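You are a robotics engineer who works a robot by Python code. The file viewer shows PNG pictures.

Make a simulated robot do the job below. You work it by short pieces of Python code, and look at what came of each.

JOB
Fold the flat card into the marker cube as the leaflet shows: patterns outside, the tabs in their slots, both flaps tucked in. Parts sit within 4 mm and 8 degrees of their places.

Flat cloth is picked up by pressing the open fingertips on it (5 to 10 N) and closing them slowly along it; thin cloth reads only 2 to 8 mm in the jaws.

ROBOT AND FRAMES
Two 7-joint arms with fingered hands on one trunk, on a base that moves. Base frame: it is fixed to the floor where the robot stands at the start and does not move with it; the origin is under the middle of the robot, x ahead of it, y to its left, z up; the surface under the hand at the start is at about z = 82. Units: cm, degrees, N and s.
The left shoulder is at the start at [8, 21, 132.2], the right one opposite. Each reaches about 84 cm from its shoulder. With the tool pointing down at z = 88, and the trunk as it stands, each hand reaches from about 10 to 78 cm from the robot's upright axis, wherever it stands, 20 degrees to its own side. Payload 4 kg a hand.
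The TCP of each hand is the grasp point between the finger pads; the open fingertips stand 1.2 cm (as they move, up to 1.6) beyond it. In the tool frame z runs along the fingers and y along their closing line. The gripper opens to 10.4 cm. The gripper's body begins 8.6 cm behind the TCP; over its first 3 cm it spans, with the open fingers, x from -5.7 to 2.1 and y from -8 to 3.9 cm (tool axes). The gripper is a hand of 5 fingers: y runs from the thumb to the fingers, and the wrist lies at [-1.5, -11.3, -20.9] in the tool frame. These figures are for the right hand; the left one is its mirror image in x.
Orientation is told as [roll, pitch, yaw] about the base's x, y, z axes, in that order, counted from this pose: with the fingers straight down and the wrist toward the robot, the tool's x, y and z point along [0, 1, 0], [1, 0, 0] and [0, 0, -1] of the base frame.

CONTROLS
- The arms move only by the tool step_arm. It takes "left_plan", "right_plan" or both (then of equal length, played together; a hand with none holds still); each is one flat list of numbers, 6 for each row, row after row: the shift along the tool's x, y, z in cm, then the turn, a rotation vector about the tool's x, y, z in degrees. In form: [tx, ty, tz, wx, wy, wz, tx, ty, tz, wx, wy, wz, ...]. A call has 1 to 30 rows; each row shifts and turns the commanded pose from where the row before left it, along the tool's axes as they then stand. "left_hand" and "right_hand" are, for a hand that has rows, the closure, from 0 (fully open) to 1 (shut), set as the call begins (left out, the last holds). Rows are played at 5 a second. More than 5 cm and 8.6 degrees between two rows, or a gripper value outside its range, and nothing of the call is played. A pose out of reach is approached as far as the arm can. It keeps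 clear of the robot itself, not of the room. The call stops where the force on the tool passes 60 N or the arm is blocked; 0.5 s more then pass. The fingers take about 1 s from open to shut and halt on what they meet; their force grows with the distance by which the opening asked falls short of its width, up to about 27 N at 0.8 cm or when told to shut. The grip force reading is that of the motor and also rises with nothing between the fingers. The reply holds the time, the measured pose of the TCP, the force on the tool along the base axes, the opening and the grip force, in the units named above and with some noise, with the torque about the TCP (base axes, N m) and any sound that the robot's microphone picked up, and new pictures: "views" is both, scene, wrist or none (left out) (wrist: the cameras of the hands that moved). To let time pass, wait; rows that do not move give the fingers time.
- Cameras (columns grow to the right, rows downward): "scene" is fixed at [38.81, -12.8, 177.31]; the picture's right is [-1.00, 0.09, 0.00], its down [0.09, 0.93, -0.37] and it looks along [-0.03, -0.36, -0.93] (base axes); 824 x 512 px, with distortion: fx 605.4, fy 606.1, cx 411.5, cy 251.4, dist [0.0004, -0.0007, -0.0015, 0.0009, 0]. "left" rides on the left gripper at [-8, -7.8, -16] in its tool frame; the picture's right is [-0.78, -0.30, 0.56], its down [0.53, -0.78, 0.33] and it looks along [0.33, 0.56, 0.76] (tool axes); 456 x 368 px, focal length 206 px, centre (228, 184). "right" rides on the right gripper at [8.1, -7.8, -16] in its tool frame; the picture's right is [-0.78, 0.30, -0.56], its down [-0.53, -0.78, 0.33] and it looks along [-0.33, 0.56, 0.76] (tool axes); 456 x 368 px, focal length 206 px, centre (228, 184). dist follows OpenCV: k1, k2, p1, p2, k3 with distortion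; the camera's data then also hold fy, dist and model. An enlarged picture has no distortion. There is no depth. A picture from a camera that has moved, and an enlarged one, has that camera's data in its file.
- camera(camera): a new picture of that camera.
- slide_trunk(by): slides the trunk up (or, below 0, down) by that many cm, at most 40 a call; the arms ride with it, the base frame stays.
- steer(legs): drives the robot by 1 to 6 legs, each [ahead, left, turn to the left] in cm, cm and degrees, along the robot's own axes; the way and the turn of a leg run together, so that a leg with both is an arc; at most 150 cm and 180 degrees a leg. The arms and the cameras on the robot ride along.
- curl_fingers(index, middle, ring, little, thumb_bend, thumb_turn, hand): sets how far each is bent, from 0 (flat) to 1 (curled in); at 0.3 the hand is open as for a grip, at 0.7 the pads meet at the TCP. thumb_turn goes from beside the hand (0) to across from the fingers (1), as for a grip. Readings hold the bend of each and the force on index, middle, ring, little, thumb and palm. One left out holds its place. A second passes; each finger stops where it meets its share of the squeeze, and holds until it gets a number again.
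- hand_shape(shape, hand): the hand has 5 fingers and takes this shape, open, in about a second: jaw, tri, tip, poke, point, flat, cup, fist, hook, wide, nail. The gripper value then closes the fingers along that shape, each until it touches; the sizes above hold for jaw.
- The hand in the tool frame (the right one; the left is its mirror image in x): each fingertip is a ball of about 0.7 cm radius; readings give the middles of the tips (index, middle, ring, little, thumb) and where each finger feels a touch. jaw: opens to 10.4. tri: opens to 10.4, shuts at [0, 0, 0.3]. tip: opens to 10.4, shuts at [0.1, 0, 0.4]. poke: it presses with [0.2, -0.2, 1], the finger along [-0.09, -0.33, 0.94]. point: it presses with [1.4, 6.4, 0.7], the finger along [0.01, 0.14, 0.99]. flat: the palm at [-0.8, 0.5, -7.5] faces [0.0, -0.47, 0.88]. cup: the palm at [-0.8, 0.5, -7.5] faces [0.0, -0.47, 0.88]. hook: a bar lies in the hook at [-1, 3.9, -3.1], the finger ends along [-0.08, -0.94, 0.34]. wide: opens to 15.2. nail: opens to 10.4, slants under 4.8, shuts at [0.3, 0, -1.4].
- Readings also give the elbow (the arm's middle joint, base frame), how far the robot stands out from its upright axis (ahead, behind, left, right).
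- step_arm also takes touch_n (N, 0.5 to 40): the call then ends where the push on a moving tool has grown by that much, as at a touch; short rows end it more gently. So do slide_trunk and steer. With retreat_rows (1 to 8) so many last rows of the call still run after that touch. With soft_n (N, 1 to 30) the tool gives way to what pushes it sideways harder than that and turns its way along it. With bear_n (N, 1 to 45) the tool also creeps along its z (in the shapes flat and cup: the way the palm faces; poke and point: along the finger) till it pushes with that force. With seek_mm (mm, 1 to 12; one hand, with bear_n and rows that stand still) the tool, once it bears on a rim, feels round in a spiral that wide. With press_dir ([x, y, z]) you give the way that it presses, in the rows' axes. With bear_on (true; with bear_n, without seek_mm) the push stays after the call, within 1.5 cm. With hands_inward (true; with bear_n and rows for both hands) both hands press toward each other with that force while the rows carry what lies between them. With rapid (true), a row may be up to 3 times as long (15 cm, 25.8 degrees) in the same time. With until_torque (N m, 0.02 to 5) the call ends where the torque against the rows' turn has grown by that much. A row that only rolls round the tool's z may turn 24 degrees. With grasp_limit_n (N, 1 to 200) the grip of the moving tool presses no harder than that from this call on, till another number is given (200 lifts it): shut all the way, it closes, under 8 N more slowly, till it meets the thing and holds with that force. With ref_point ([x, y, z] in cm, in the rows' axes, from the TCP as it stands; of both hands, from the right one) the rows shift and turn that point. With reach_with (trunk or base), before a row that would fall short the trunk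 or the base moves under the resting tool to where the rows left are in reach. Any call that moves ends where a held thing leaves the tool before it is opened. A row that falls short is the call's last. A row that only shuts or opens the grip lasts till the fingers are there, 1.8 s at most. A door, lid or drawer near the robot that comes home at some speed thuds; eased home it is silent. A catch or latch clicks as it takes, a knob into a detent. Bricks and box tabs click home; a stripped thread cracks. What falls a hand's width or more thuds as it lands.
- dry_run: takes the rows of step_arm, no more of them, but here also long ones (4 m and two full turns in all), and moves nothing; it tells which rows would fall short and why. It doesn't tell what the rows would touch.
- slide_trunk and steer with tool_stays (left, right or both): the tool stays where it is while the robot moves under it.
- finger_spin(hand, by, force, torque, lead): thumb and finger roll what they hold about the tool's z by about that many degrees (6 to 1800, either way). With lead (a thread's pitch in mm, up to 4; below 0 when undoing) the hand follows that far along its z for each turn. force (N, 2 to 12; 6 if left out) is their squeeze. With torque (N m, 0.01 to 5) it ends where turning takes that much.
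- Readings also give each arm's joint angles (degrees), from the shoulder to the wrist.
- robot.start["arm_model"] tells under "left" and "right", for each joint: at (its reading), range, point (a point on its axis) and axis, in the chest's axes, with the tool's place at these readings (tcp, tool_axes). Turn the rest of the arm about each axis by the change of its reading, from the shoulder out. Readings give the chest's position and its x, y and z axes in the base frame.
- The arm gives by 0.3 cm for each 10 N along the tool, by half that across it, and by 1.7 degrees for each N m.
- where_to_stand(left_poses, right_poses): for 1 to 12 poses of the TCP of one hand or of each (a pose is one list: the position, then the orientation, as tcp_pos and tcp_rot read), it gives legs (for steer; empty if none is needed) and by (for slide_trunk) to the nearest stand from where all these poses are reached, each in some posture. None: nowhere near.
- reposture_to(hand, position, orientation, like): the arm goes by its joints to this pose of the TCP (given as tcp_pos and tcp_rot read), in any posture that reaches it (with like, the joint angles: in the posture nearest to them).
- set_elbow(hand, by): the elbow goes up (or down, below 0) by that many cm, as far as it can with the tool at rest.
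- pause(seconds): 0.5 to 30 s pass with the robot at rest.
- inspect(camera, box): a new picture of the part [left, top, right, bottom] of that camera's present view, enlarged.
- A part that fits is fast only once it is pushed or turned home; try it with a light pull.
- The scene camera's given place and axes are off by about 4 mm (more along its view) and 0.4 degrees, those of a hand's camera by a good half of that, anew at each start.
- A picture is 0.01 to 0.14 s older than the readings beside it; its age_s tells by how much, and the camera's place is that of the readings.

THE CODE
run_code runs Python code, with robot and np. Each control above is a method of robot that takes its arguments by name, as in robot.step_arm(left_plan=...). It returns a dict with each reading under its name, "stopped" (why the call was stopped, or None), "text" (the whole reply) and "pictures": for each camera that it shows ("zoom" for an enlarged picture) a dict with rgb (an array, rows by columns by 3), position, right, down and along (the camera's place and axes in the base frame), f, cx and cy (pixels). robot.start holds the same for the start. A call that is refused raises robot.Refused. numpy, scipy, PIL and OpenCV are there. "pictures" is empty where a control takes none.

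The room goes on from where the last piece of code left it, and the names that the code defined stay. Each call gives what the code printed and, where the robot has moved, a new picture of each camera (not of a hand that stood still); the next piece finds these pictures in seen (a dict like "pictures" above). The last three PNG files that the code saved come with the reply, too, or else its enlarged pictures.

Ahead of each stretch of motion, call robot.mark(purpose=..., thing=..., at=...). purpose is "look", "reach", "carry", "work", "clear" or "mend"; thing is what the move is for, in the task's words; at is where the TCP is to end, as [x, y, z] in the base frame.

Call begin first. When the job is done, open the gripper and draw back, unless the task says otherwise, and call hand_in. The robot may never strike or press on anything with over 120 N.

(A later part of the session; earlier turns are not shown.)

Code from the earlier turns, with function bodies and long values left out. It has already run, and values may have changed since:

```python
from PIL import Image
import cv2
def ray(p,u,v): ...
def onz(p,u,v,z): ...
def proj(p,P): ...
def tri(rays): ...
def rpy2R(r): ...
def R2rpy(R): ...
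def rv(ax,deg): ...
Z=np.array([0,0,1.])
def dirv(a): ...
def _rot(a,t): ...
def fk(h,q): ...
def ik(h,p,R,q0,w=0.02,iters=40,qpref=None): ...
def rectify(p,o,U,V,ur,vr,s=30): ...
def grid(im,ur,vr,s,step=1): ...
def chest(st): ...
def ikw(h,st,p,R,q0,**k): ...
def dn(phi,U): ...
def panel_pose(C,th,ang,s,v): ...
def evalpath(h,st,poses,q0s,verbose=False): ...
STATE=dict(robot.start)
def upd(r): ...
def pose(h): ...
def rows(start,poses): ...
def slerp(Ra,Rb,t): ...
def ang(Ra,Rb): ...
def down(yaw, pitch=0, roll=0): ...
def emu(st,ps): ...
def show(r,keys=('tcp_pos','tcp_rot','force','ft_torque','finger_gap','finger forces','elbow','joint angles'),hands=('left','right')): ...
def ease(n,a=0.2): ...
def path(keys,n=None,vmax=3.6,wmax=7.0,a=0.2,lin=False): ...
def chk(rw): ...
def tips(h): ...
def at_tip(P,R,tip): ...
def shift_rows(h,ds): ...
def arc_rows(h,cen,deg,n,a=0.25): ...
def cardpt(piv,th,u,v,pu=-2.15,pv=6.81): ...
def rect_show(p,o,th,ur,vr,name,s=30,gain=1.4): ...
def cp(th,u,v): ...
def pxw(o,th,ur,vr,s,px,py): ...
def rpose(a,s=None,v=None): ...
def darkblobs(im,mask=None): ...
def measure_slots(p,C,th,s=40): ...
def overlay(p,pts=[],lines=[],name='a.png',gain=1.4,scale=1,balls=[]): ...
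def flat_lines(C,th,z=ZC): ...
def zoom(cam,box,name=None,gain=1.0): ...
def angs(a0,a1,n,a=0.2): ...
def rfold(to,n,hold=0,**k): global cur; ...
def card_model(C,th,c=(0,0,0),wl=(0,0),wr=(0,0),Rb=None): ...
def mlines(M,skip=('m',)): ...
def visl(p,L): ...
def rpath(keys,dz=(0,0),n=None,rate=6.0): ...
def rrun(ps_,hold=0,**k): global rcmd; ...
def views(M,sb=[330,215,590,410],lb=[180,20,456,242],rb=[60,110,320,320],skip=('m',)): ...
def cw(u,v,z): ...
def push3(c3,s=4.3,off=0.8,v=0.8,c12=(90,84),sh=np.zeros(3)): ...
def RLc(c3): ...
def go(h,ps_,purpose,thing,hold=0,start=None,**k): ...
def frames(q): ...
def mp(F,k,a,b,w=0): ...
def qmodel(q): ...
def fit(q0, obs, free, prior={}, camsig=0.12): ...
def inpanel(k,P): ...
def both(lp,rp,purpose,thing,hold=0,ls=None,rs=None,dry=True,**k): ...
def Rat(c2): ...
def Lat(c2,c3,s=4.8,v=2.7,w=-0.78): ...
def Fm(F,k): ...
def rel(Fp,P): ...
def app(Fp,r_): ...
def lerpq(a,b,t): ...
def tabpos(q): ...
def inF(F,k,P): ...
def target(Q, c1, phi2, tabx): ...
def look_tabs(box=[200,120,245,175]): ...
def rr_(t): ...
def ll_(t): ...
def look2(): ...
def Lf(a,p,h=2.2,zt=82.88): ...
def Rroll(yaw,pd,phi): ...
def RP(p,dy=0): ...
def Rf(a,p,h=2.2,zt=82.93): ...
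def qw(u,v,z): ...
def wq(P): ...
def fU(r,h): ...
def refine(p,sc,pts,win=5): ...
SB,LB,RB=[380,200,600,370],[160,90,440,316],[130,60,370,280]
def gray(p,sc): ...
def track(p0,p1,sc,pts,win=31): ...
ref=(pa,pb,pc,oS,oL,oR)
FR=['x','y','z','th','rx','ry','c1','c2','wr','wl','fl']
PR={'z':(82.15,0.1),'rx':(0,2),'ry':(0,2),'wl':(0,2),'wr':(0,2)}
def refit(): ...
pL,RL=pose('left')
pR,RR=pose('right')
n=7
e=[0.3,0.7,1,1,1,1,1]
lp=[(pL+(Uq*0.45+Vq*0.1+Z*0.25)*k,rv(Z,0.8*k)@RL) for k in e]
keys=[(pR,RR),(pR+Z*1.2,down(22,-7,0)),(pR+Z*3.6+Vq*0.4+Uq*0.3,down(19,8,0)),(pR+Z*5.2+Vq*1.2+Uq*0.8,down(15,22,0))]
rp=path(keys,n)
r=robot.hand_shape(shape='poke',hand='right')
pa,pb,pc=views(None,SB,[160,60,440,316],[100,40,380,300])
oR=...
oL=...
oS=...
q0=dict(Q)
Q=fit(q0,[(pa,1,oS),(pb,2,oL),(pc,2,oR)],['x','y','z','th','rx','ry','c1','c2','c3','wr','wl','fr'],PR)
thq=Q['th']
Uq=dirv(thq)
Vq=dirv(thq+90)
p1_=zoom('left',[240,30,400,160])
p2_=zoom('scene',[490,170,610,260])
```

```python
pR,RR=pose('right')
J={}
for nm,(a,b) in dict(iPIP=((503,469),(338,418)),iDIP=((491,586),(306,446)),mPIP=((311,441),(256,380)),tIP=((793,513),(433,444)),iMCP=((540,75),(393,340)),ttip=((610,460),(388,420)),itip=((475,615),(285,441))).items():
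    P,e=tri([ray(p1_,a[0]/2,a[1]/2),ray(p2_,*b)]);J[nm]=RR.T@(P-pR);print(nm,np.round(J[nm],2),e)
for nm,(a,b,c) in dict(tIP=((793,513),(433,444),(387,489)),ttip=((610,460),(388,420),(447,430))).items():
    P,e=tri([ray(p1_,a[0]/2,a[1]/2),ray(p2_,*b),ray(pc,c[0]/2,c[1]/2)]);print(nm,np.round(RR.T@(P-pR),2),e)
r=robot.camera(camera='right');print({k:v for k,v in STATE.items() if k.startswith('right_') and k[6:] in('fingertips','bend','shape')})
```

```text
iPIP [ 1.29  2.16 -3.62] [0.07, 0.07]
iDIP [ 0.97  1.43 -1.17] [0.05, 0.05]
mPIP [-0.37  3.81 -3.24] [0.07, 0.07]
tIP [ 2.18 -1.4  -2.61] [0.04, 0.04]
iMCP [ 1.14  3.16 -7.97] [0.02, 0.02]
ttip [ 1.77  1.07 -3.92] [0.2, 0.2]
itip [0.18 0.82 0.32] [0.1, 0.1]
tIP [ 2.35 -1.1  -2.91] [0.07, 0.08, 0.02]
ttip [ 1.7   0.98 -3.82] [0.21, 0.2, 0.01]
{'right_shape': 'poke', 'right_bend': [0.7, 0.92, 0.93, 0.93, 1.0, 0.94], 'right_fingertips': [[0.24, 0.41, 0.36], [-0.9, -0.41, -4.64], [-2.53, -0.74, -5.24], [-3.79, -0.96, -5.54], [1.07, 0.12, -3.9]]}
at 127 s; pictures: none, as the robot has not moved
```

```python
TIP=np.array([0.2,0.65,0.33])
SP={'DIP':((0.35,1.4,-1.2),0.7),'PIP':((0.55,2.15,-3.6),0.85),'prox':((0.8,2.6,-5.8),0.95),'MCP':((1.1,3.15,-8.0),1.15),'mPIP':((-1.1,3.8,-3.25),0.9),'mprox':((-1.0,3.7,-6),0.95),'mMCP':((-1.0,3.4,-8.6),1.15),'mDIP':((-1.0,1.0,-3.0),0.75),'rPIP':((-2.8,3.7,-3.8),0.9),'lPIP':((-4.3,3.0,-5.0),0.8),'tIP':((1.5,-1.4,-2.7),0.95),'ttip':((1.7,1.0,-3.9),0.8),'tMCP':((0.8,-4.0,-5.5),1.3),'tbase':((0,-3.5,-9),2.2),'wrist':((-1.5,-11.3,-20.9),5.0),'cam':((8.1,-7.8,-16),3.0)}
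def dpanel(F,k,P,L,h):
    o,d,e,n=F[k];x=P-o;a=np.clip(x@d,0,L);b=np.clip(x@e,-h,h);return np.linalg.norm(x-a*d-b*e)-0.1
def clear(F,p,R,SP=SP,pan=(('p1',8,3.82),('p2',8,3.82),('p3',7.88,3.82),('fr',2.8,3.85))):
    out={}
    for nm,(c,r_) in SP.items():
        P=p+R@np.array(c);ds={k:dpanel(F,k,P,L,h)-r_ for k,L,h in pan};ds['tab']=P[2]-82.25-r_
        k=min(ds,key=ds.get);out[nm]=(round(float(ds[k]),2),k)
    return out
Qn=dict(Q);Qn.update(z=82.15,rx=0,ry=0,c1=93.0,c2=87.0,c3=93.4);F=frames(Qn)
res=[]
for psi in range(0,91,10):
  for p_ in range(20,50,5):
    for ro in range(-30,31,5):
        R=down(thq+90-psi,p_,ro);P=qw(3.25,-3.45,82.92);p=P-R@TIP
        c=clear(F,p,R);m=min(v[0] for k,v in c.items() if k!='DIP')
        dip=wq(p+R@np.array(SP['DIP'][0]))
        if m>0.2: res.append((round(float(m),2),psi,p_,ro,c['DIP'][0],list(map(float,dip)),min((v,k) for k,v in c.items() if k!='DIP')))
res.sort(key=lambda x:x[4])
for x in res[:25]:print(x)
res.sort(key=lambda x:-x[0]);print()
for x in res[:10]:print(x)
```

```text
(0.29, 0, 40, -30, -0.66, [3.95, -3.86, 84.43], ((0.29, 'p3'), 'PIP'))
(0.28, 20, 35, -30, -0.52, [3.83, -3.94, 84.45], ((0.28, 'p3'), 'PIP'))
(0.21, 60, 20, -30, -0.45, [3.77, -3.98, 84.46], ((0.21, 'p3'), 'PIP'))
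(0.25, 50, 25, -30, -0.42, [3.74, -3.98, 84.47], ((0.25, 'p3'), 'PIP'))
(0.33, 40, 30, -30, -0.4, [3.73, -4.0, 84.47], ((0.33, 'p3'), 'PIP'))
(0.44, 30, 35, -30, -0.39, [3.73, -4.03, 84.45], ((0.44, 'p3'), 'PIP'))
(0.38, 70, 20, -30, -0.32, [3.67, -4.06, 84.46], ((0.38, 'p3'), 'PIP'))
(0.3, 30, 35, -25, -0.31, [3.62, -3.97, 84.51], ((0.3, 'p3'), 'PIP'))
(0.23, 10, 40, -20, -0.3, [3.6, -3.93, 84.53], ((0.23, 'p3'), 'PIP'))
(0.42, 60, 25, -30, -0.3, [3.64, -4.06, 84.47], ((0.42, 'p3'), 'PIP'))
(0.51, 50, 30, -30, -0.28, [3.62, -4.08, 84.47], ((0.51, 'p3'), 'PIP'))
(0.21, 60, 25, -25, -0.27, [3.57, -3.94, 84.53], ((0.21, 'p3'), 'PIP'))
(0.61, 40, 35, -30, -0.26, [3.63, -4.11, 84.45], ((0.61, 'p3'), 'PIP'))
(0.34, 50, 30, -25, -0.23, [3.54, -3.97, 84.52], ((0.34, 'p3'), 'PIP'))
(0.29, 80, 20, -25, -0.22, [3.53, -3.99, 84.52], ((0.29, 'p3'), 'PIP'))
(0.34, 20, 40, -20, -0.2, [3.51, -3.98, 84.53], ((0.34, 'fr'), 'tbase'))
(0.24, 30, 35, -20, -0.2, [3.49, -3.9, 84.55], ((0.24, 'p3'), 'PIP'))
(0.48, 40, 35, -25, -0.2, [3.52, -4.02, 84.51], ((0.48, 'p3'), 'PIP'))
(0.25, 30, 40, -25, -0.19, [3.53, -4.09, 84.48], ((0.25, 'fr'), 'tbase'))
(0.56, 80, 20, -30, -0.19, [3.55, -4.12, 84.46], ((0.56, 'p3'), 'PIP'))
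(0.28, 10, 40, -15, -0.17, [3.46, -3.9, 84.56], ((0.28, 'p3'), 'PIP'))
(0.6, 70, 25, -30, -0.17, [3.53, -4.12, 84.47], ((0.6, 'p3'), 'PIP'))
(0.39, 70, 25, -25, -0.17, [3.48, -3.99, 84.53], ((0.39, 'p3'), 'PIP'))
(0.24, 50, 30, -20, -0.16, [3.44, -3.86, 84.57], ((0.24, 'p3'), 'PIP'))
(0.68, 60, 30, -30, -0.15, [3.51, -4.13, 84.47], ((0.68, 'p3'), 'PIP'))

(1.14, 70, 35, -30, 0.12, [3.25, -4.21, 84.45], ((1.14, 'p3'), 'PIP'))
(1.0, 70, 35, -25, 0.12, [3.2, -4.08, 84.51], ((1.0, 'p3'), 'PIP'))
(0.97, 60, 35, -30, -0.0, [3.38, -4.2, 84.45], ((0.97, 'p3'), 'PIP'))
(0.96, 50, 40, -25, 0.05, [3.3, -4.14, 84.48], ((0.96, 'tab'), 'tMCP'))
(0.96, 60, 40, -25, 0.16, [3.18, -4.14, 84.48], ((0.96, 'tab'), 'tMCP'))
(0.96, 60, 40, -20, 0.2, [3.11, -4.02, 84.53], ((0.96, 'tab'), 'tMCP'))
(0.95, 60, 40, -30, 0.14, [3.24, -4.26, 84.43], ((0.95, 'tab'), 'tMCP'))
(0.95, 70, 40, -30, 0.26, [3.1, -4.24, 84.43], ((0.95, 'tab'), 'tMCP'))
(0.93, 50, 40, -20, 0.1, [3.21, -4.04, 84.53], ((0.93, 'p3'), 'PIP'))
(0.86, 70, 30, -30, -0.03, [3.39, -4.17, 84.47], ((0.86, 'p3'), 'PIP'))
at 127 s; pictures: none, as the robot has not moved
```

```python
RJ=down(thq+90-55,35,-22)
pR,RR=pose('right')
k1=at_tip(qw(2.2,-7.5,86.3),slerp(RR,RJ,0.65),TIP);k2=at_tip(qw(2.5,-4.6,84.1),RJ,TIP);k3=at_tip(qw(2.7,-3.5,83.35),RJ,TIP)
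ps=path([(pR,RR),k1,k2,k3],12)
print(chk(rows((pR,RR),ps)))
pL,RL=pose('left');camL=pL+RL@np.array([-8,-7.8,-16])
for p,R in ps:
    c=clear(F,p,R);print(wq(p+R@TIP),min((v,k) for k,v in c.items()),round(min(np.linalg.norm(p+R@np.array(cc)-camL)-r_ for cc,r_ in SP.values()),1),round(np.linalg.norm(p+R@np.array([-1,-2,-14])-camL),1))
d=robot.dry_run(right_plan=rows((pR,RR),ps));print(d['text'])
if 'every row' in d['text']:
    r=go('right',ps,'mend','base (hold it down at the tabs)',hold=1)
    print(wq(tips('right')[0]),fU(r,'right'),fU(r,'left'))
    pa,pb,pc=views(None,[440,215,560,305],[230,120,350,216],[130,120,310,266])
```

```text
(12, np.float64(1.31), np.float64(5.39))
[ 1.64 -9.8  88.65] ((4.66, 'p2'), 'mPIP') 12.5 17.4
[ 1.71 -9.67 88.44] ((4.67, 'p2'), 'mPIP') 12.8 17.5
[ 1.8  -9.41 88.12] ((4.58, 'p2'), 'mPIP') 13.1 17.6
[ 1.89 -9.05 87.76] ((4.36, 'fr'), 'tIP') 13.4 17.7
[ 1.99 -8.62 87.34] ((4.15, 'fr'), 'tIP') 13.3 17.6
[ 2.08 -8.13 86.89] ((3.7, 'fr'), 'tMCP') 12.7 17.5
[ 2.18 -7.62 86.41] ((3.06, 'fr'), 'tMCP') 12.0 17.5
[ 2.26 -7.07 85.92] ((2.57, 'fr'), 'tMCP') 11.4 17.3
[ 2.31 -6.36 85.38] ((2.4, 'fr'), 'tMCP') 10.7 17.1
[ 2.4  -5.41 84.69] ((1.91, 'p3'), 'DIP') 10.1 16.9
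[ 2.53 -4.37 83.94] ((1.1, 'p3'), 'DIP') 9.9 16.8
[ 2.7  -3.5  83.35] ((0.56, 'p3'), 'DIP') 9.9 16.8
every row is in reach
right fingertips at the last pose, as now bent (base frame): [[23.6, -44.7, 83.2], [19.4, -45.1, 86.1], [18.1, -46.2, 85.8], [17.0, -47.1, 85.6], [21.0, -43.8, 86.6]]
t 131.0 stopped None {"right joints allow a turn about the tool's z of": [180.0, -150.0], 'robot x, y, heading': [13.74, 3.46, -60.9], 'chest position': [14.08, 3.9, 121.27]}
  left {'tcp_pos': [26.59, -40.34, 88.36], 'tcp_rot': [-6.7, -0.5, -69.5], 'force': [3.2, -1.7, 12.5], 'ft_torque': [0.12, 0.06, 0.0], 'finger_gap': 7.3, 'finger forces': [10.1, 7.1, 0.0, 0.0, 14.9, 0.0], 'elbow': [33.9, -3.42, 93.29], 'joint angles': [-42.1, 25.1, -3.8, 92.6, -15.8, -83.5, 36.6]}
  right {'tcp_pos': [22.95, -44.69, 83.02], 'tcp_rot': [26.1, -32.4, -43.5], 'force': [0.6, 0.0, -0.6], 'ft_torque': [-0.04, 0.01, 0.02], 'finger_gap': 0.0, 'finger forces': [0.1, 0.1, 0.1, 0.0, 0.1, 0.0], 'elbow': [0.08, -8.97, 91.46], 'joint angles': [46.2, -4.6, -20.2, 92.4, 71.2, -65.4, -61.8]}
  aim [ 22.91 -44.63  83.18] rot err 0.32 tip [ 23.31 -44.43  83.  ] [0.36, 0.06, 0.25] None None
[ 2.19 -3.59 83.  ] [ 0.26  0.54 -0.6 ] [ 2.93  2.13 12.5 ]
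at 131 s; pictures: scene, right, a.png, b.png, c.png
```

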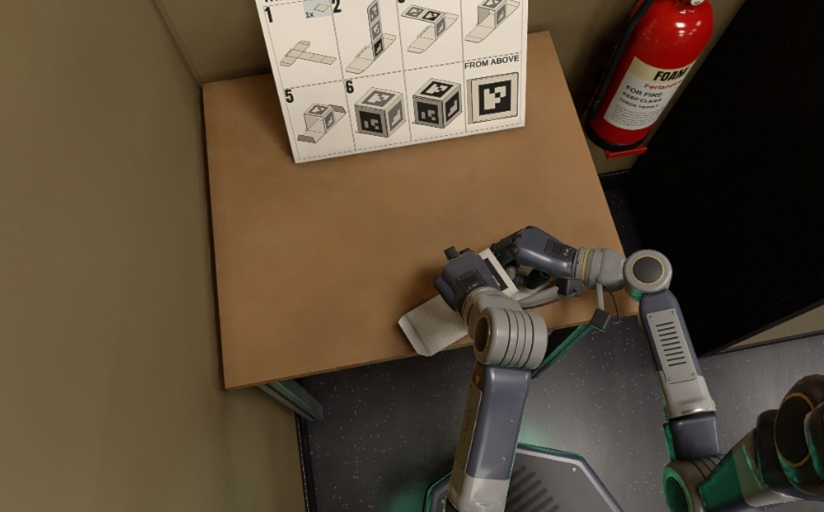

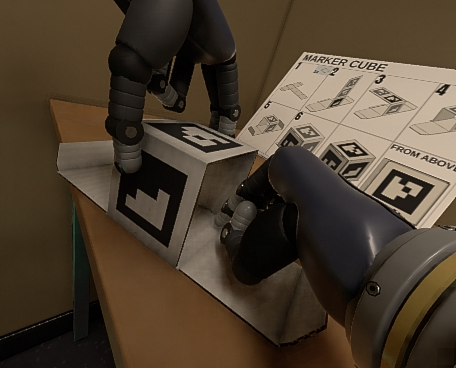

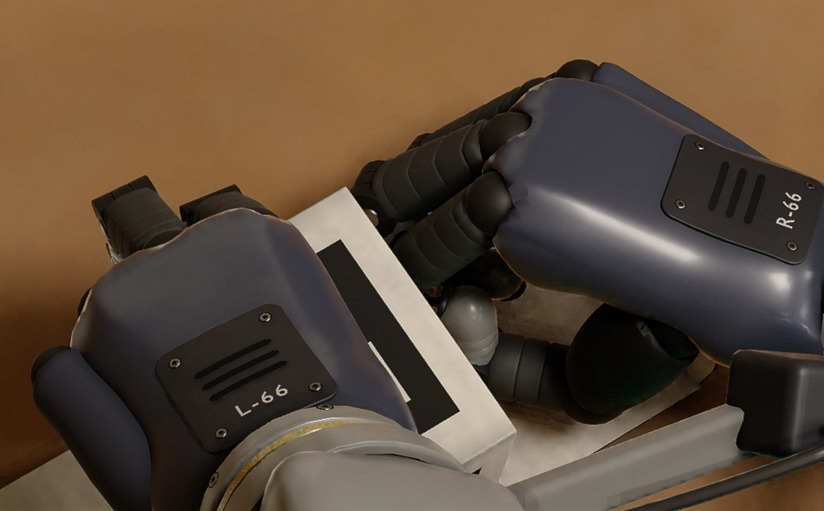

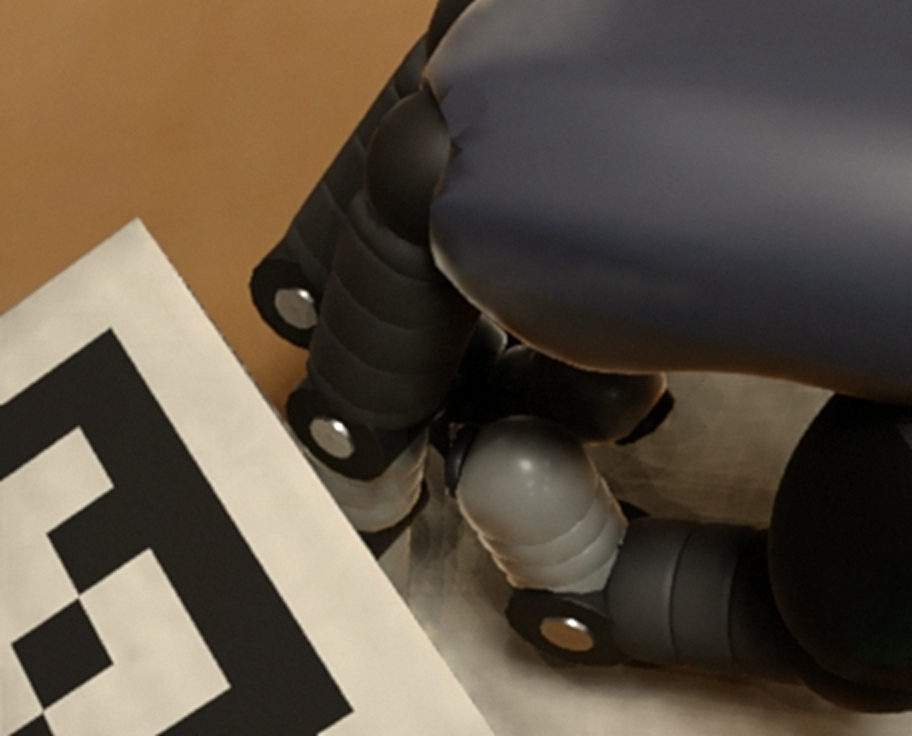

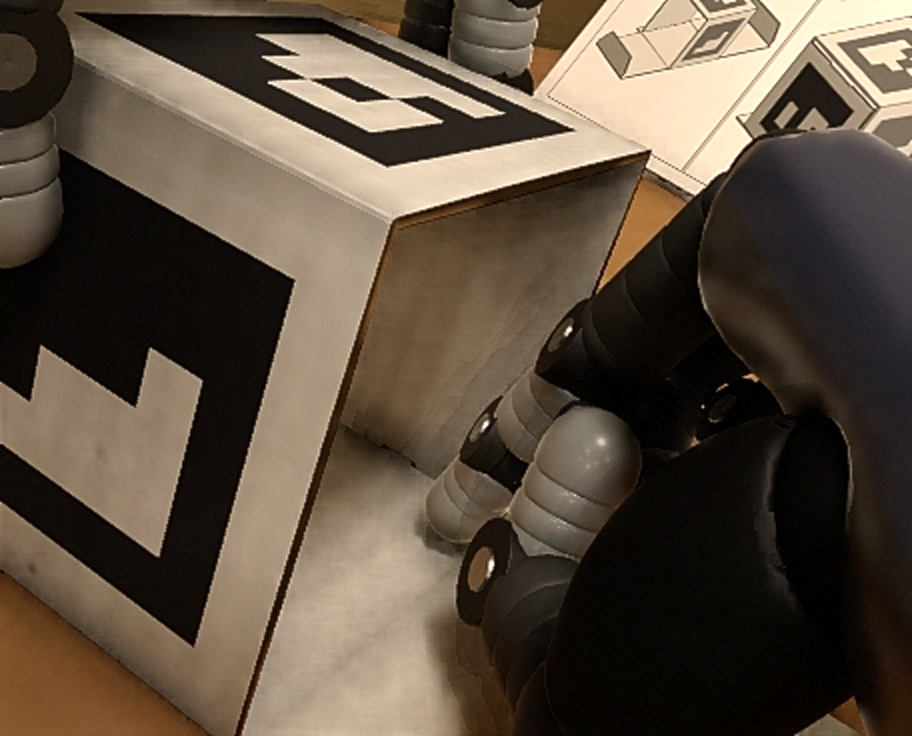

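```python
robot.mark(purpose='mend',thing='base (hold it down at the tabs)',at=[float(x) for x in pose('right')[0]+Uq])
r=robot.step_arm(right_plan=shift_rows('right',[0.3*Uq+0.15*Vq+0.03*Z]*2+[0.15*Uq]*6),touch_n=1.8);show(r,hands=('right',))
print(wq(tips('right')[0]),r['right_touch'],fU(r,'right'),fU(r,'left'))
pa,pb,pc=views(None,[440,215,560,305],[230,120,350,216],[170,150,280,240])
```

```text
t 132.6 stopped stopped in row 5 (right hand): the force on the tool changed by as much as was asked; the commanded pose now lies on the row's line, as far along as the tool got {"right joints allow a turn about the tool's z of": [190.0, -150.0], 'robot x, y, heading': [13.74, 3.46, -60.9], 'chest position': [13.99, 3.56, 121.15], 'stopped in row 5 (right hand)': "the force on the tool changed by as much as was asked; the commanded pose now lies on the row's line, as far along as the tool got"}
  right {'tcp_pos': [23.6, -45.31, 83.35], 'tcp_rot': [26.1, -32.4, -43.5], 'force': [-0.4, -0.2, 0.1], 'ft_torque': [-0.01, 0.0, 0.03], 'finger_gap': 0.0, 'finger forces': [0.1, 0.0, 0.1, 0.0, 0.1, 0.0], 'elbow': [-0.12, -9.77, 91.49], 'joint angles': [45.4, -3.4, -21.0, 91.7, 71.2, -64.0, -60.8]}
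Traceback (most recent call last):
  File "code92", line 3, in <module>
    print(wq(tips('right')[0]),r['right_touch'],fU(r,'right'),fU(r,'left'))
                               ~^^^^^^^^^^^^^^^
KeyError: 'right_touch'
at 133 s; pictures: scene, right
```

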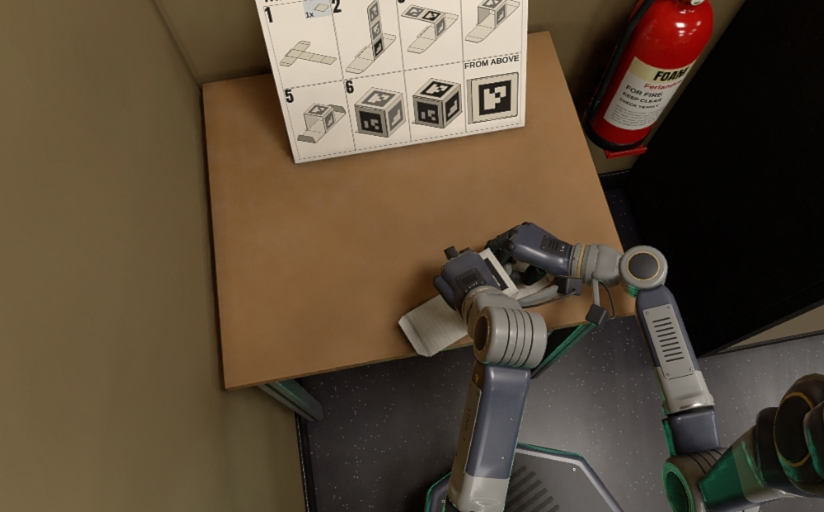

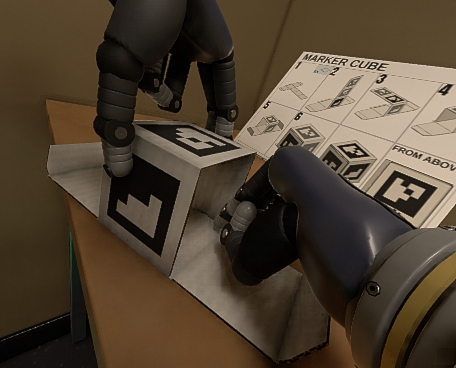

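```python
print(wq(tips('right')[0]),r['right_fingertips'][0],wq(pose('right')[0]+pose('right')[1]@TIP),fU(r,'right'),fU(r,'left'))
pa,pb,pc=views(None,[440,215,560,305],[230,120,350,216],[170,150,280,240])
overlay(pc,lines=mlines(qmodel(Qn),('m',)),name='c.png',scale=2,gain=2.2,balls=[tips('right')[0]])
```

```text
[ 2.86 -3.43 83.2 ] [0.29, -0.19, 0.2] [ 3.61 -3.18 83.52] [ 0.   -0.45  0.1 ] [0.88 1.57 1.4 ]
at 133 s; pictures: a.png, b.png, c.png
```

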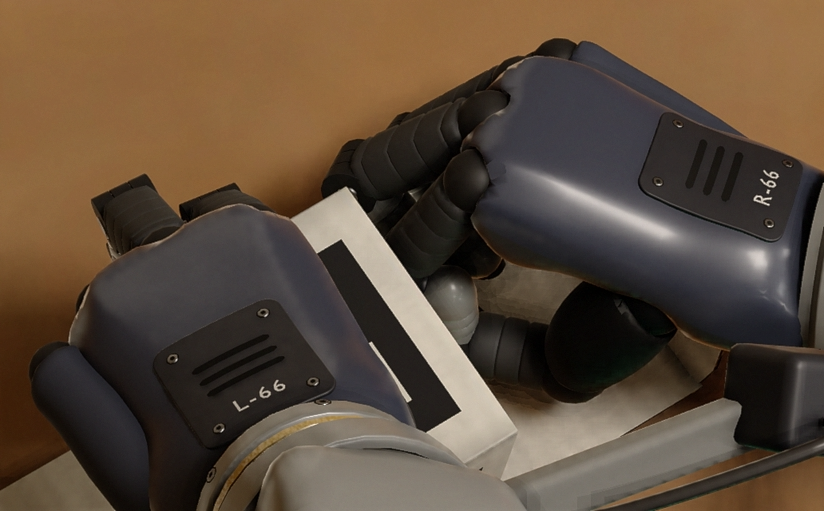

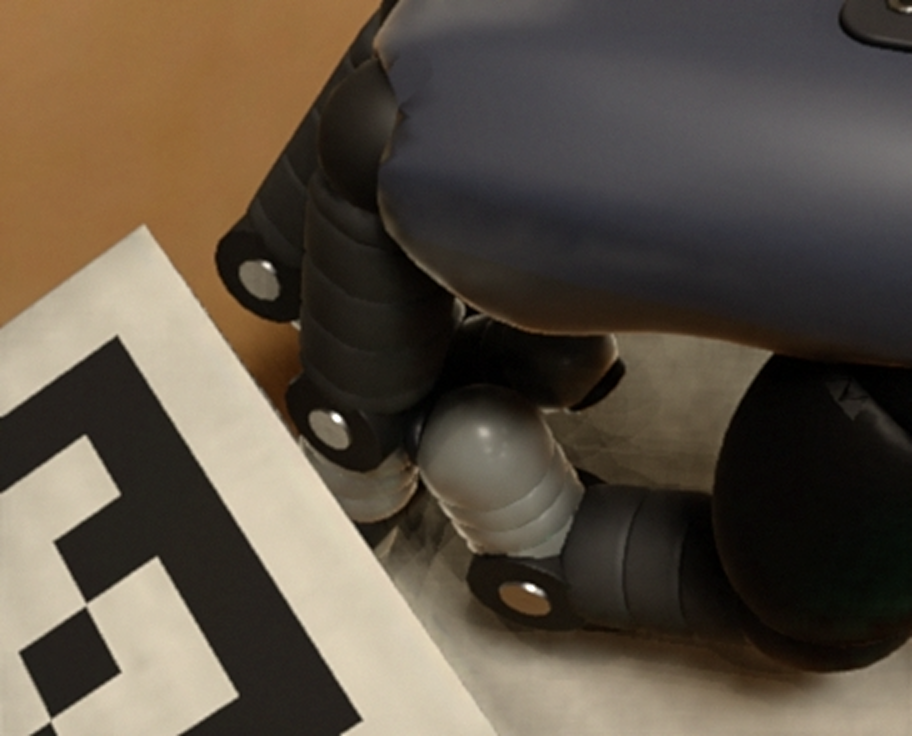

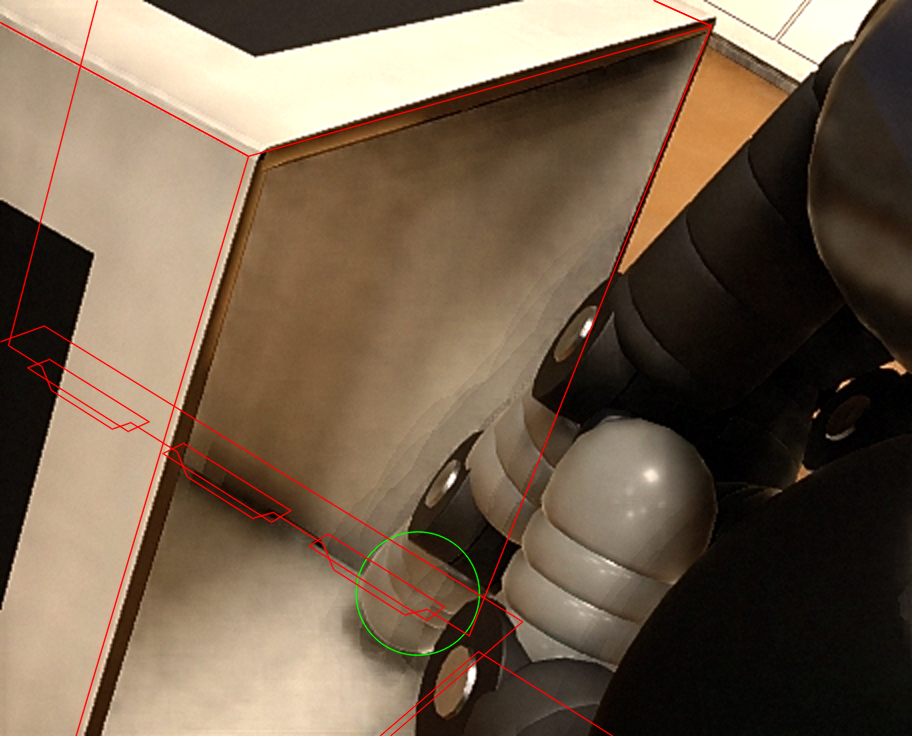

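```python
pR,RR=pose('right');pd=RR.T@(-Z+0.15*Uq);pd/=np.linalg.norm(pd)
robot.mark(purpose='mend',thing='base (hold it down at the tabs)',at=[float(x) for x in pR-0.4*Z])
r=robot.step_arm(right_plan=shift_rows('right',[0.15*Uq]+[0*Uq]*5),bear_n=14,bear_on=True,press_dir=[float(x) for x in pd]);show(r)
print(wq(tips('right')[0]),r['right_fingertips'][0],r.get('right_touch'),fU(r,'right'),fU(r,'left'))
pa,pb,pc=views(None,[440,215,560,305],[230,120,350,216],[170,150,280,240])
overlay(pc,name='c.png',scale=2,gain=2.2,balls=[tips('right')[0]])
```

```text
t 134.3 stopped None {"right joints allow a turn about the tool's z of": [190.0, -150.0], 'robot x, y, heading': [13.74, 3.46, -60.9], 'chest position': [13.83, 3.82, 121.18]}
  left {'tcp_pos': [26.71, -40.24, 88.37], 'tcp_rot': [-6.6, -0.5, -69.2], 'force': [1.0, -2.9, 2.4], 'ft_torque': [0.1, 0.01, 0.12], 'finger_gap': 7.41, 'finger forces': [10.8, 6.6, 0.1, 0.0, 14.5, 0.1], 'elbow': [34.03, -3.47, 93.29], 'joint angles': [-41.9, 25.3, -3.7, 92.4, -15.8, -83.6, 36.6]}
  right {'tcp_pos': [23.55, -45.3, 82.98], 'tcp_rot': [26.2, -32.9, -43.4], 'force': [-3.1, 6.7, 12.7], 'ft_torque': [-0.04, -0.08, 0.02], 'finger_gap': 0.0, 'finger forces': [23.4, 0.1, 0.1, 0.0, 0.1, 0.1], 'elbow': [-0.36, -9.88, 91.47], 'joint angles': [45.2, -3.0, -21.0, 90.2, 72.4, -63.6, -62.1]}
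[ 3.03 -3.36 82.87] [0.28, 0.02, 0.3] [[-0.14, 0.41, 0.62], None, None, None, None] [-5.61  0.45 13.15] [ 2.76 -0.08  2.32]
at 134 s; pictures: scene, right, a.png, b.png, c.png
```

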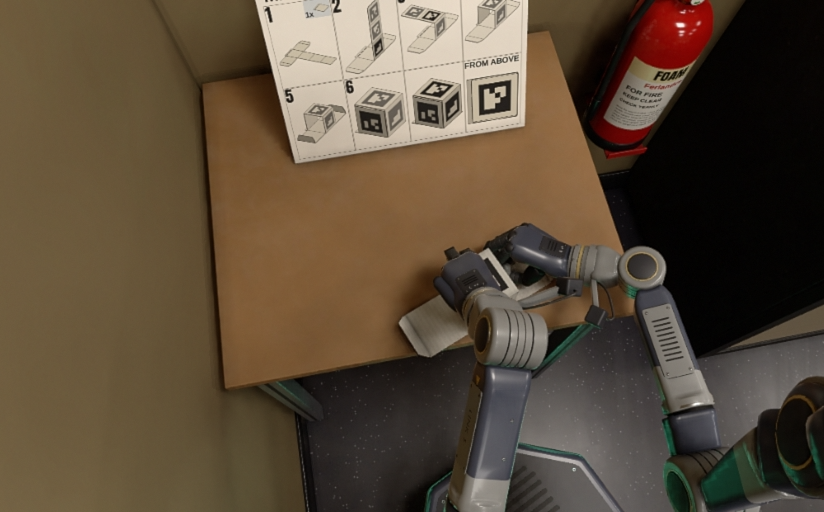

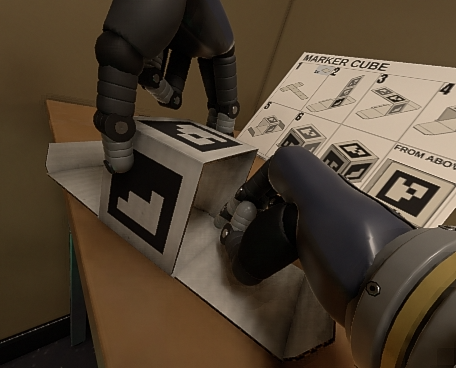

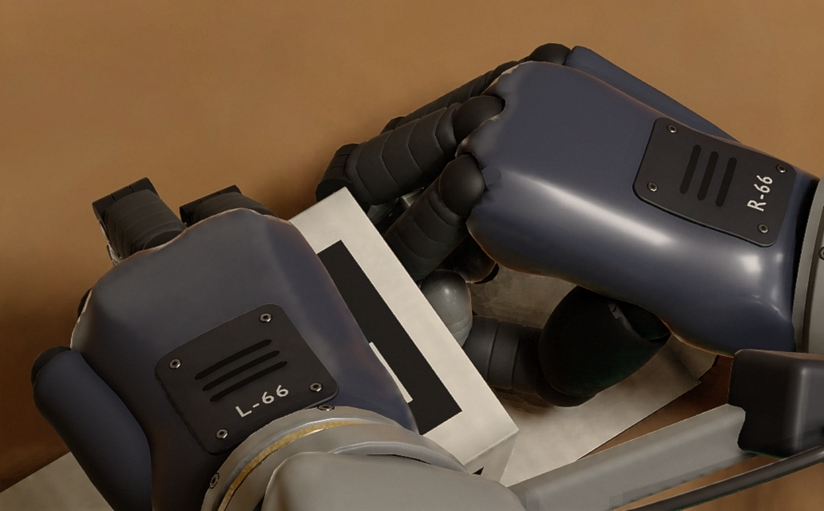

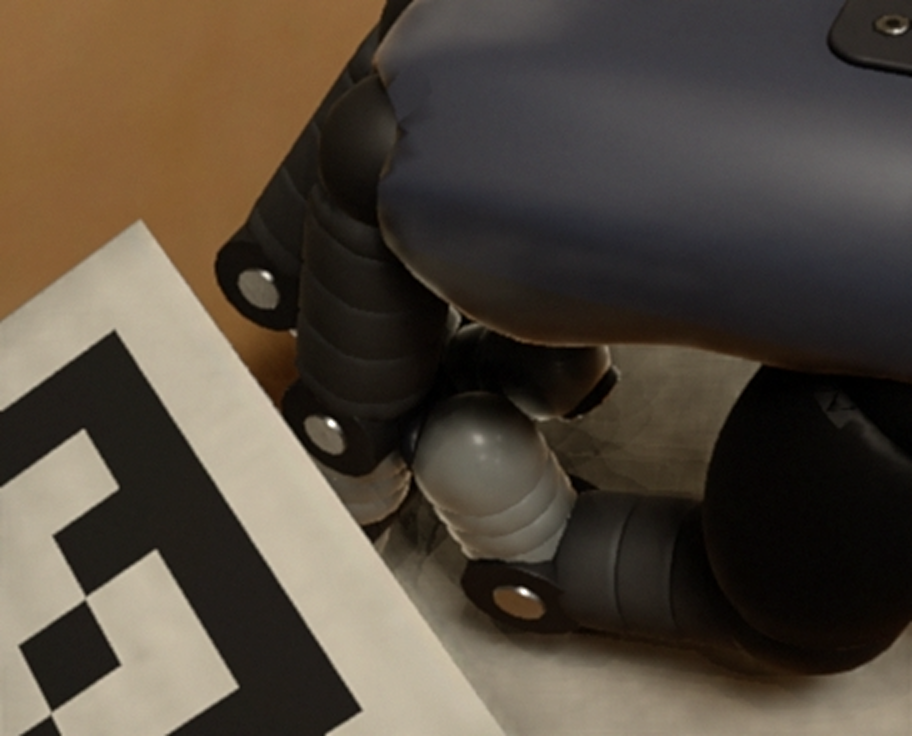

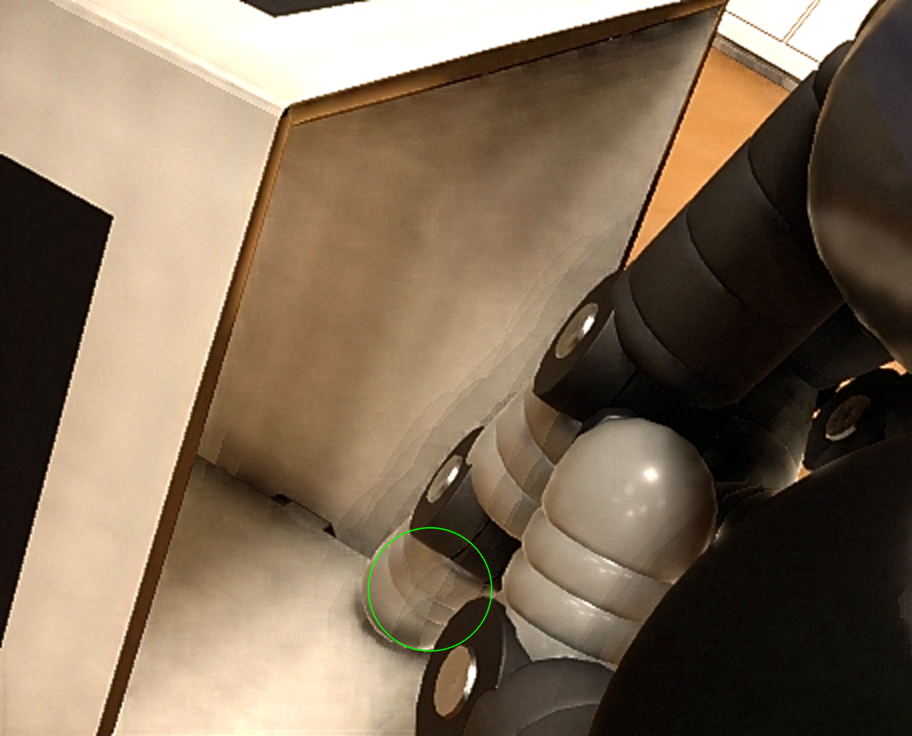

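```python
RB2=[170,150,280,240];RB3=[205,195,255,235]
def tq(r): return np.round([np.array(r['left_ft_torque'])@a for a in(Uq,Vq,Z)],2)
cL=pose('left');print(tq(r));ims=[zoom('right',RB3)['rgb']];lastT=tq(r)[1]
for i in range(4):
    lp=[(cL[0]-Z*0.02*k/2,rv(Vq,-1.5*k/2)@cL[1]) for k in(1,2)]
    robot.mark(purpose='mend',thing='tabs (ease them out to seat them square)',at=[float(x) for x in lp[-1][0]])
    r=robot.step_arm(left_plan=rows(cL,lp)+[0]*6);upd(r);cL=lp[-1]
    T=tq(r);print(i,r['t'],r['stopped'],T,fU(r,'left'),fU(r,'right'),r['left_finger forces'],r['left_tcp_rot'],{k:v for k,v in r.items() if 'sound' in k or 'heard' in k})
    ims.append(zoom('right',RB3)['rgb'])
    if r['stopped'] or T[1]<lastT+0.02 or T[1]>0.85:break
    lastT=T[1]
pa,pb,pc=views(None,[440,215,560,305],[230,120,350,216],RB2)
Image.fromarray(np.clip(np.hstack([ims[0],ims[-1]])*2.5,0,255).astype(np.uint8)).save('a.png')
```

```text
[0.03 0.09 0.12]
0 135.3 None [0.03 0.3  0.14] [2.15 0.07 4.1 ] [-8.04 -0.75 12.7 ] [11.3, 7.0, 0.1, 0.1, 15.9, 0.0] [-6.5, -1.5, -69.2] {}
1 136.4 None [0.01 0.21 0.21] [-0.41  0.31  4.8 ] [-4.69 -0.72 11.1 ] [9.0, 6.7, 0.0, 0.0, 15.6, 0.1] [-6.5, -3.3, -69.1] {}
at 136 s; pictures: scene, b.png, c.png, a.png
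```

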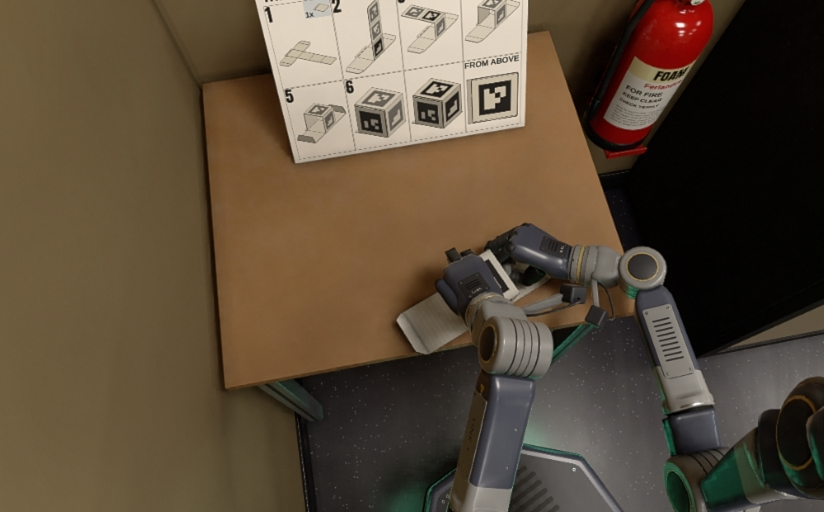

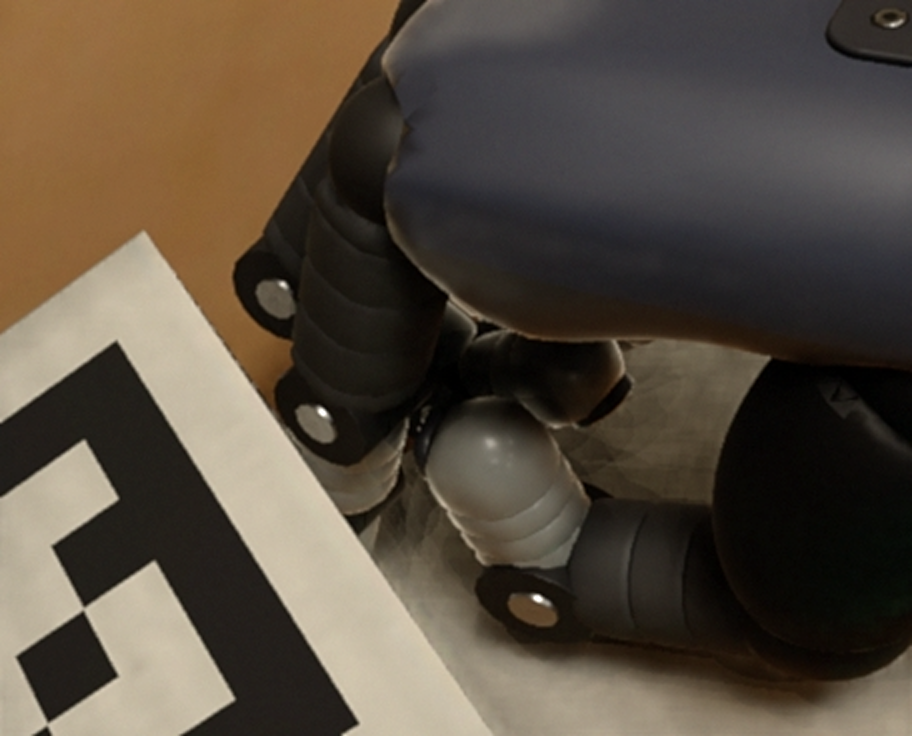

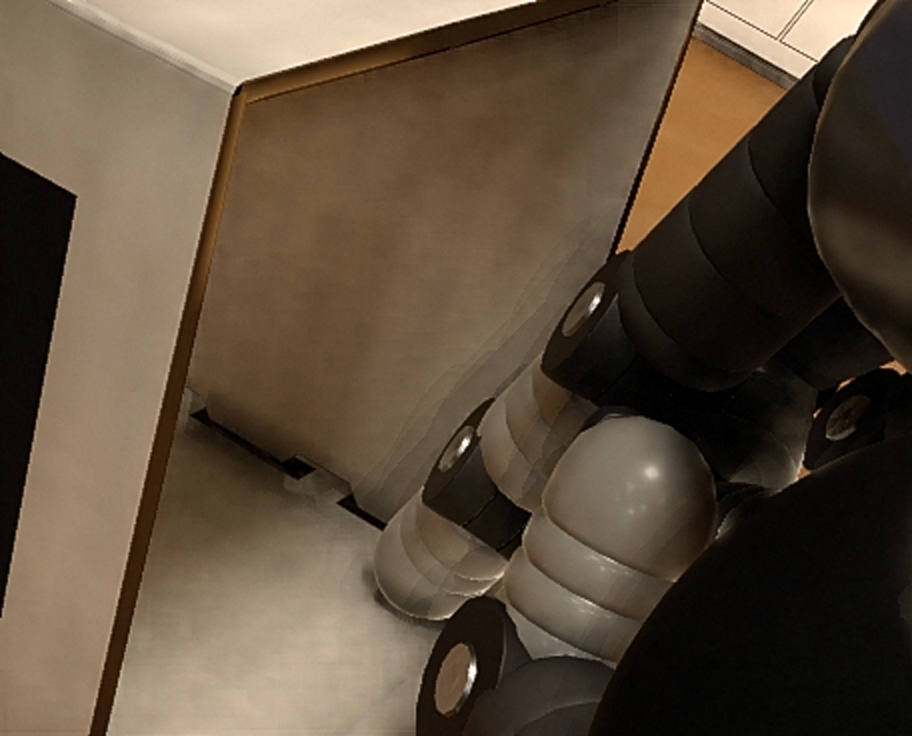

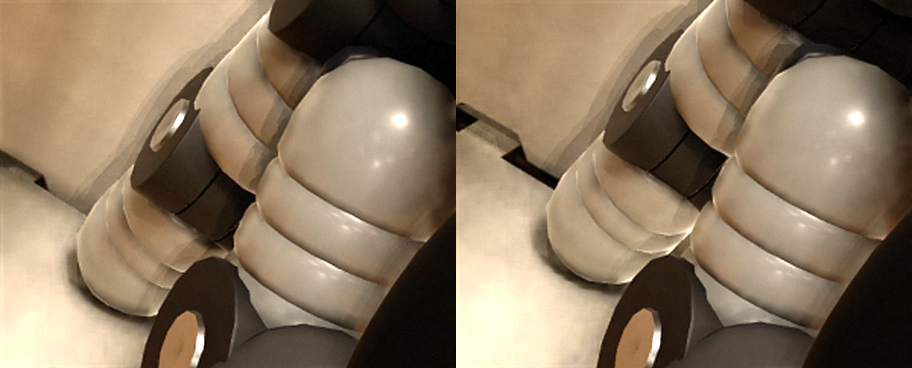

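```python
RB4=[90,110,290,290];LB4=[150,100,350,320]
pa,pb,pc=views(None,SB,LB4,RB4)
Image.fromarray(np.clip(cv2.resize(pc['rgb'],None,fx=2,fy=2,interpolation=cv2.INTER_CUBIC)*2.3,0,255).astype(np.uint8)).save('c.png')
print(wq(tips('right')[0]),[list(map(float,wq(t))) for t in tips('left')])
```

```text
[ 3.43 -3.32 82.89] [[4.53, -0.07, 88.44], [4.65, 1.68, 88.06], [-0.72, 4.51, 94.52], [-0.9, 5.8, 94.89], [-4.66, 1.52, 87.69]]
at 136 s; pictures: a.png, b.png, c.png
```

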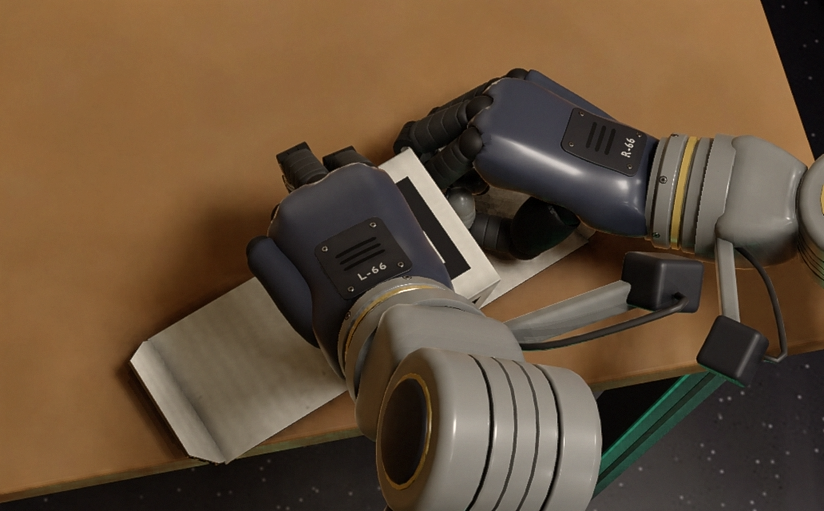

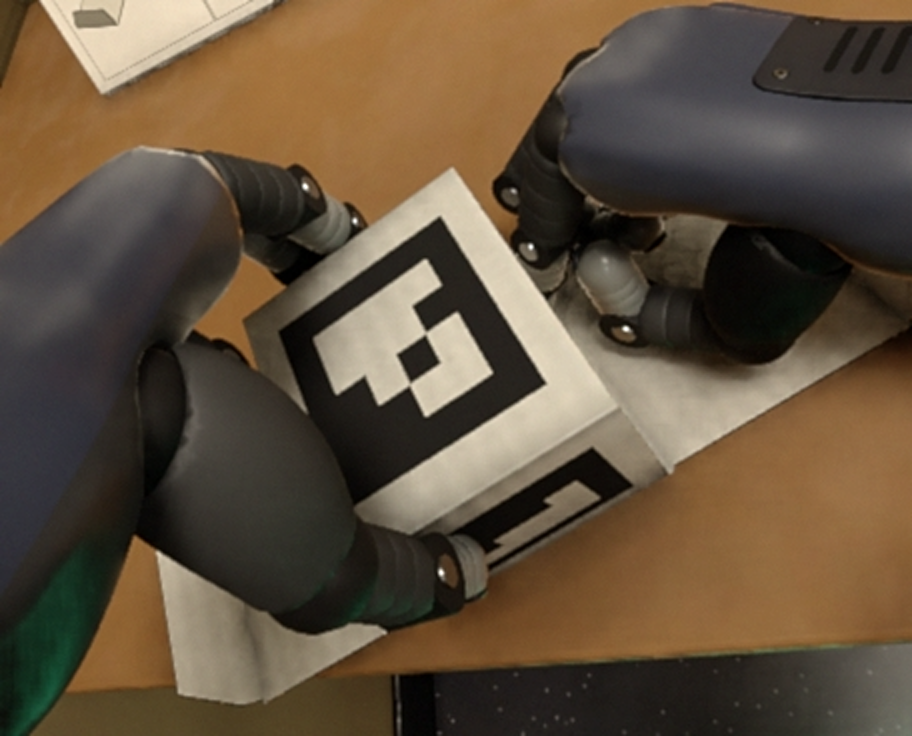

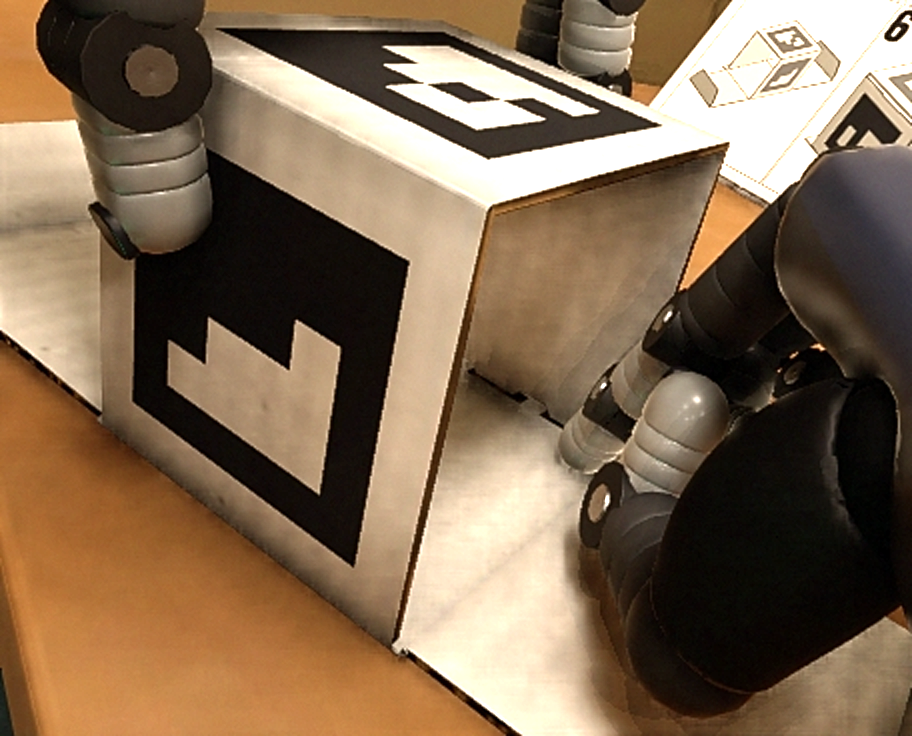

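```python
oR=[('p1',6.8,-2.8,-0.1,408,260),('p1',1.2,-2.8,-0.1,355,567),('p1',1.2,2.8,-0.1,133,401),('p2',1.2,-2.8,-0.1,490,158),('p2',6.8,-2.8,-0.1,663,125),('p2',1.2,2.8,-0.1,215,29),('wr',0,-3.95,0.1,406,649),('b',3.79,-1.5,0.1,539,415)]
oL=[('p2',6.8,-2.8,-0.1,441,216),('p2',1.2,-2.8,-0.1,546,384),('p2',6.8,2.8,-0.1,279,331),('p1',6.8,-2.8,-0.1,593,446),('p1',1.2,-2.8,-0.1,633,486),('wr',0,-3.95,0.1,671,471),('wl',7.72,-3.95,0.1,265,702)]
oS=[('p2',6.8,-2.8,-0.1,407,177),('p2',1.2,-2.8,-0.1,470,267),('wl',7.72,-3.95,0.1,224,463),('wl',7.72,3.95,0.1,146,341)]
q0=dict(Q);q0.update(rx=0,ry=0,wl=0,wr=0)
Q=fit(q0,[(pa,1,oS),(pb,2,oL),(pc,2,oR)],['x','y','z','th','c1','c2'],PR)
q=fit(q0,[(pa,1,oS),(pb,2,oL),(pc,2,oR)],['x','y','z','th','c1','c2','rx','ry'],PR)
q=fit(q0,[(pc,2,oR)],['x','y','z','th','c1','c2'],PR)
thq=Q['th'];Uq=dirv(thq);Vq=dirv(thq+90);Cq=np.array([Q['x'],Q['y'],0])
print(wq(tips('right')[0]),[list(map(float,wq(t))) for t in tips('left')])
ref=(pa,pb,pc,oS,oL,oR)
p=zoom('right',[188,188,232,224]);overlay(p,name='a.png',scale=2,gain=3.2)
```

```text
{'x': 25.78, 'y': -41.34, 'z': 82.27, 'th': -63.74, 'c1': 86.45, 'c2': 91.15}
res [0.06, 0.09, 0.09, 0.1, 0.02, 0.01, 0.01, 0.05, 0.01, 0.12, 0.06, 0.04, 0.05, 0.04, 0.06, 0.03, 0.04, 0.04, 0.09] cam [-0.04  0.07 -0.12  0.   -0.02 -0.12  0.04 -0.05  0.08]
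{'x': 25.83, 'y': -41.34, 'z': 82.23, 'th': -63.58, 'c1': 86.04, 'c2': 90.98, 'rx': 0.47, 'ry': 0.24}
res [0.05, 0.06, 0.09, 0.06, 0.02, 0.04, 0.0, 0.03, 0.02, 0.12, 0.03, 0.06, 0.05, 0.06, 0.05, 0.05, 0.06, 0.05, 0.06] cam [-0.03  0.08 -0.08 -0.01 -0.02 -0.08  0.04 -0.06  0.05]
{'x': 25.74, 'y': -41.24, 'z': 82.17, 'th': -62.9, 'c1': 86.72, 'c2': 91.24}
res [0.03, 0.02, 0.02, 0.02, 0.01, 0.03, 0.0, 0.01] cam [-0.   -0.   -0.03]
[ 2.93 -3.32 82.89] [[4.04, -0.08, 88.44], [4.16, 1.67, 88.06], [-1.2, 4.52, 94.52], [-1.37, 5.82, 94.89], [-5.14, 1.55, 87.69]]
at 136 s; pictures: a.png
```

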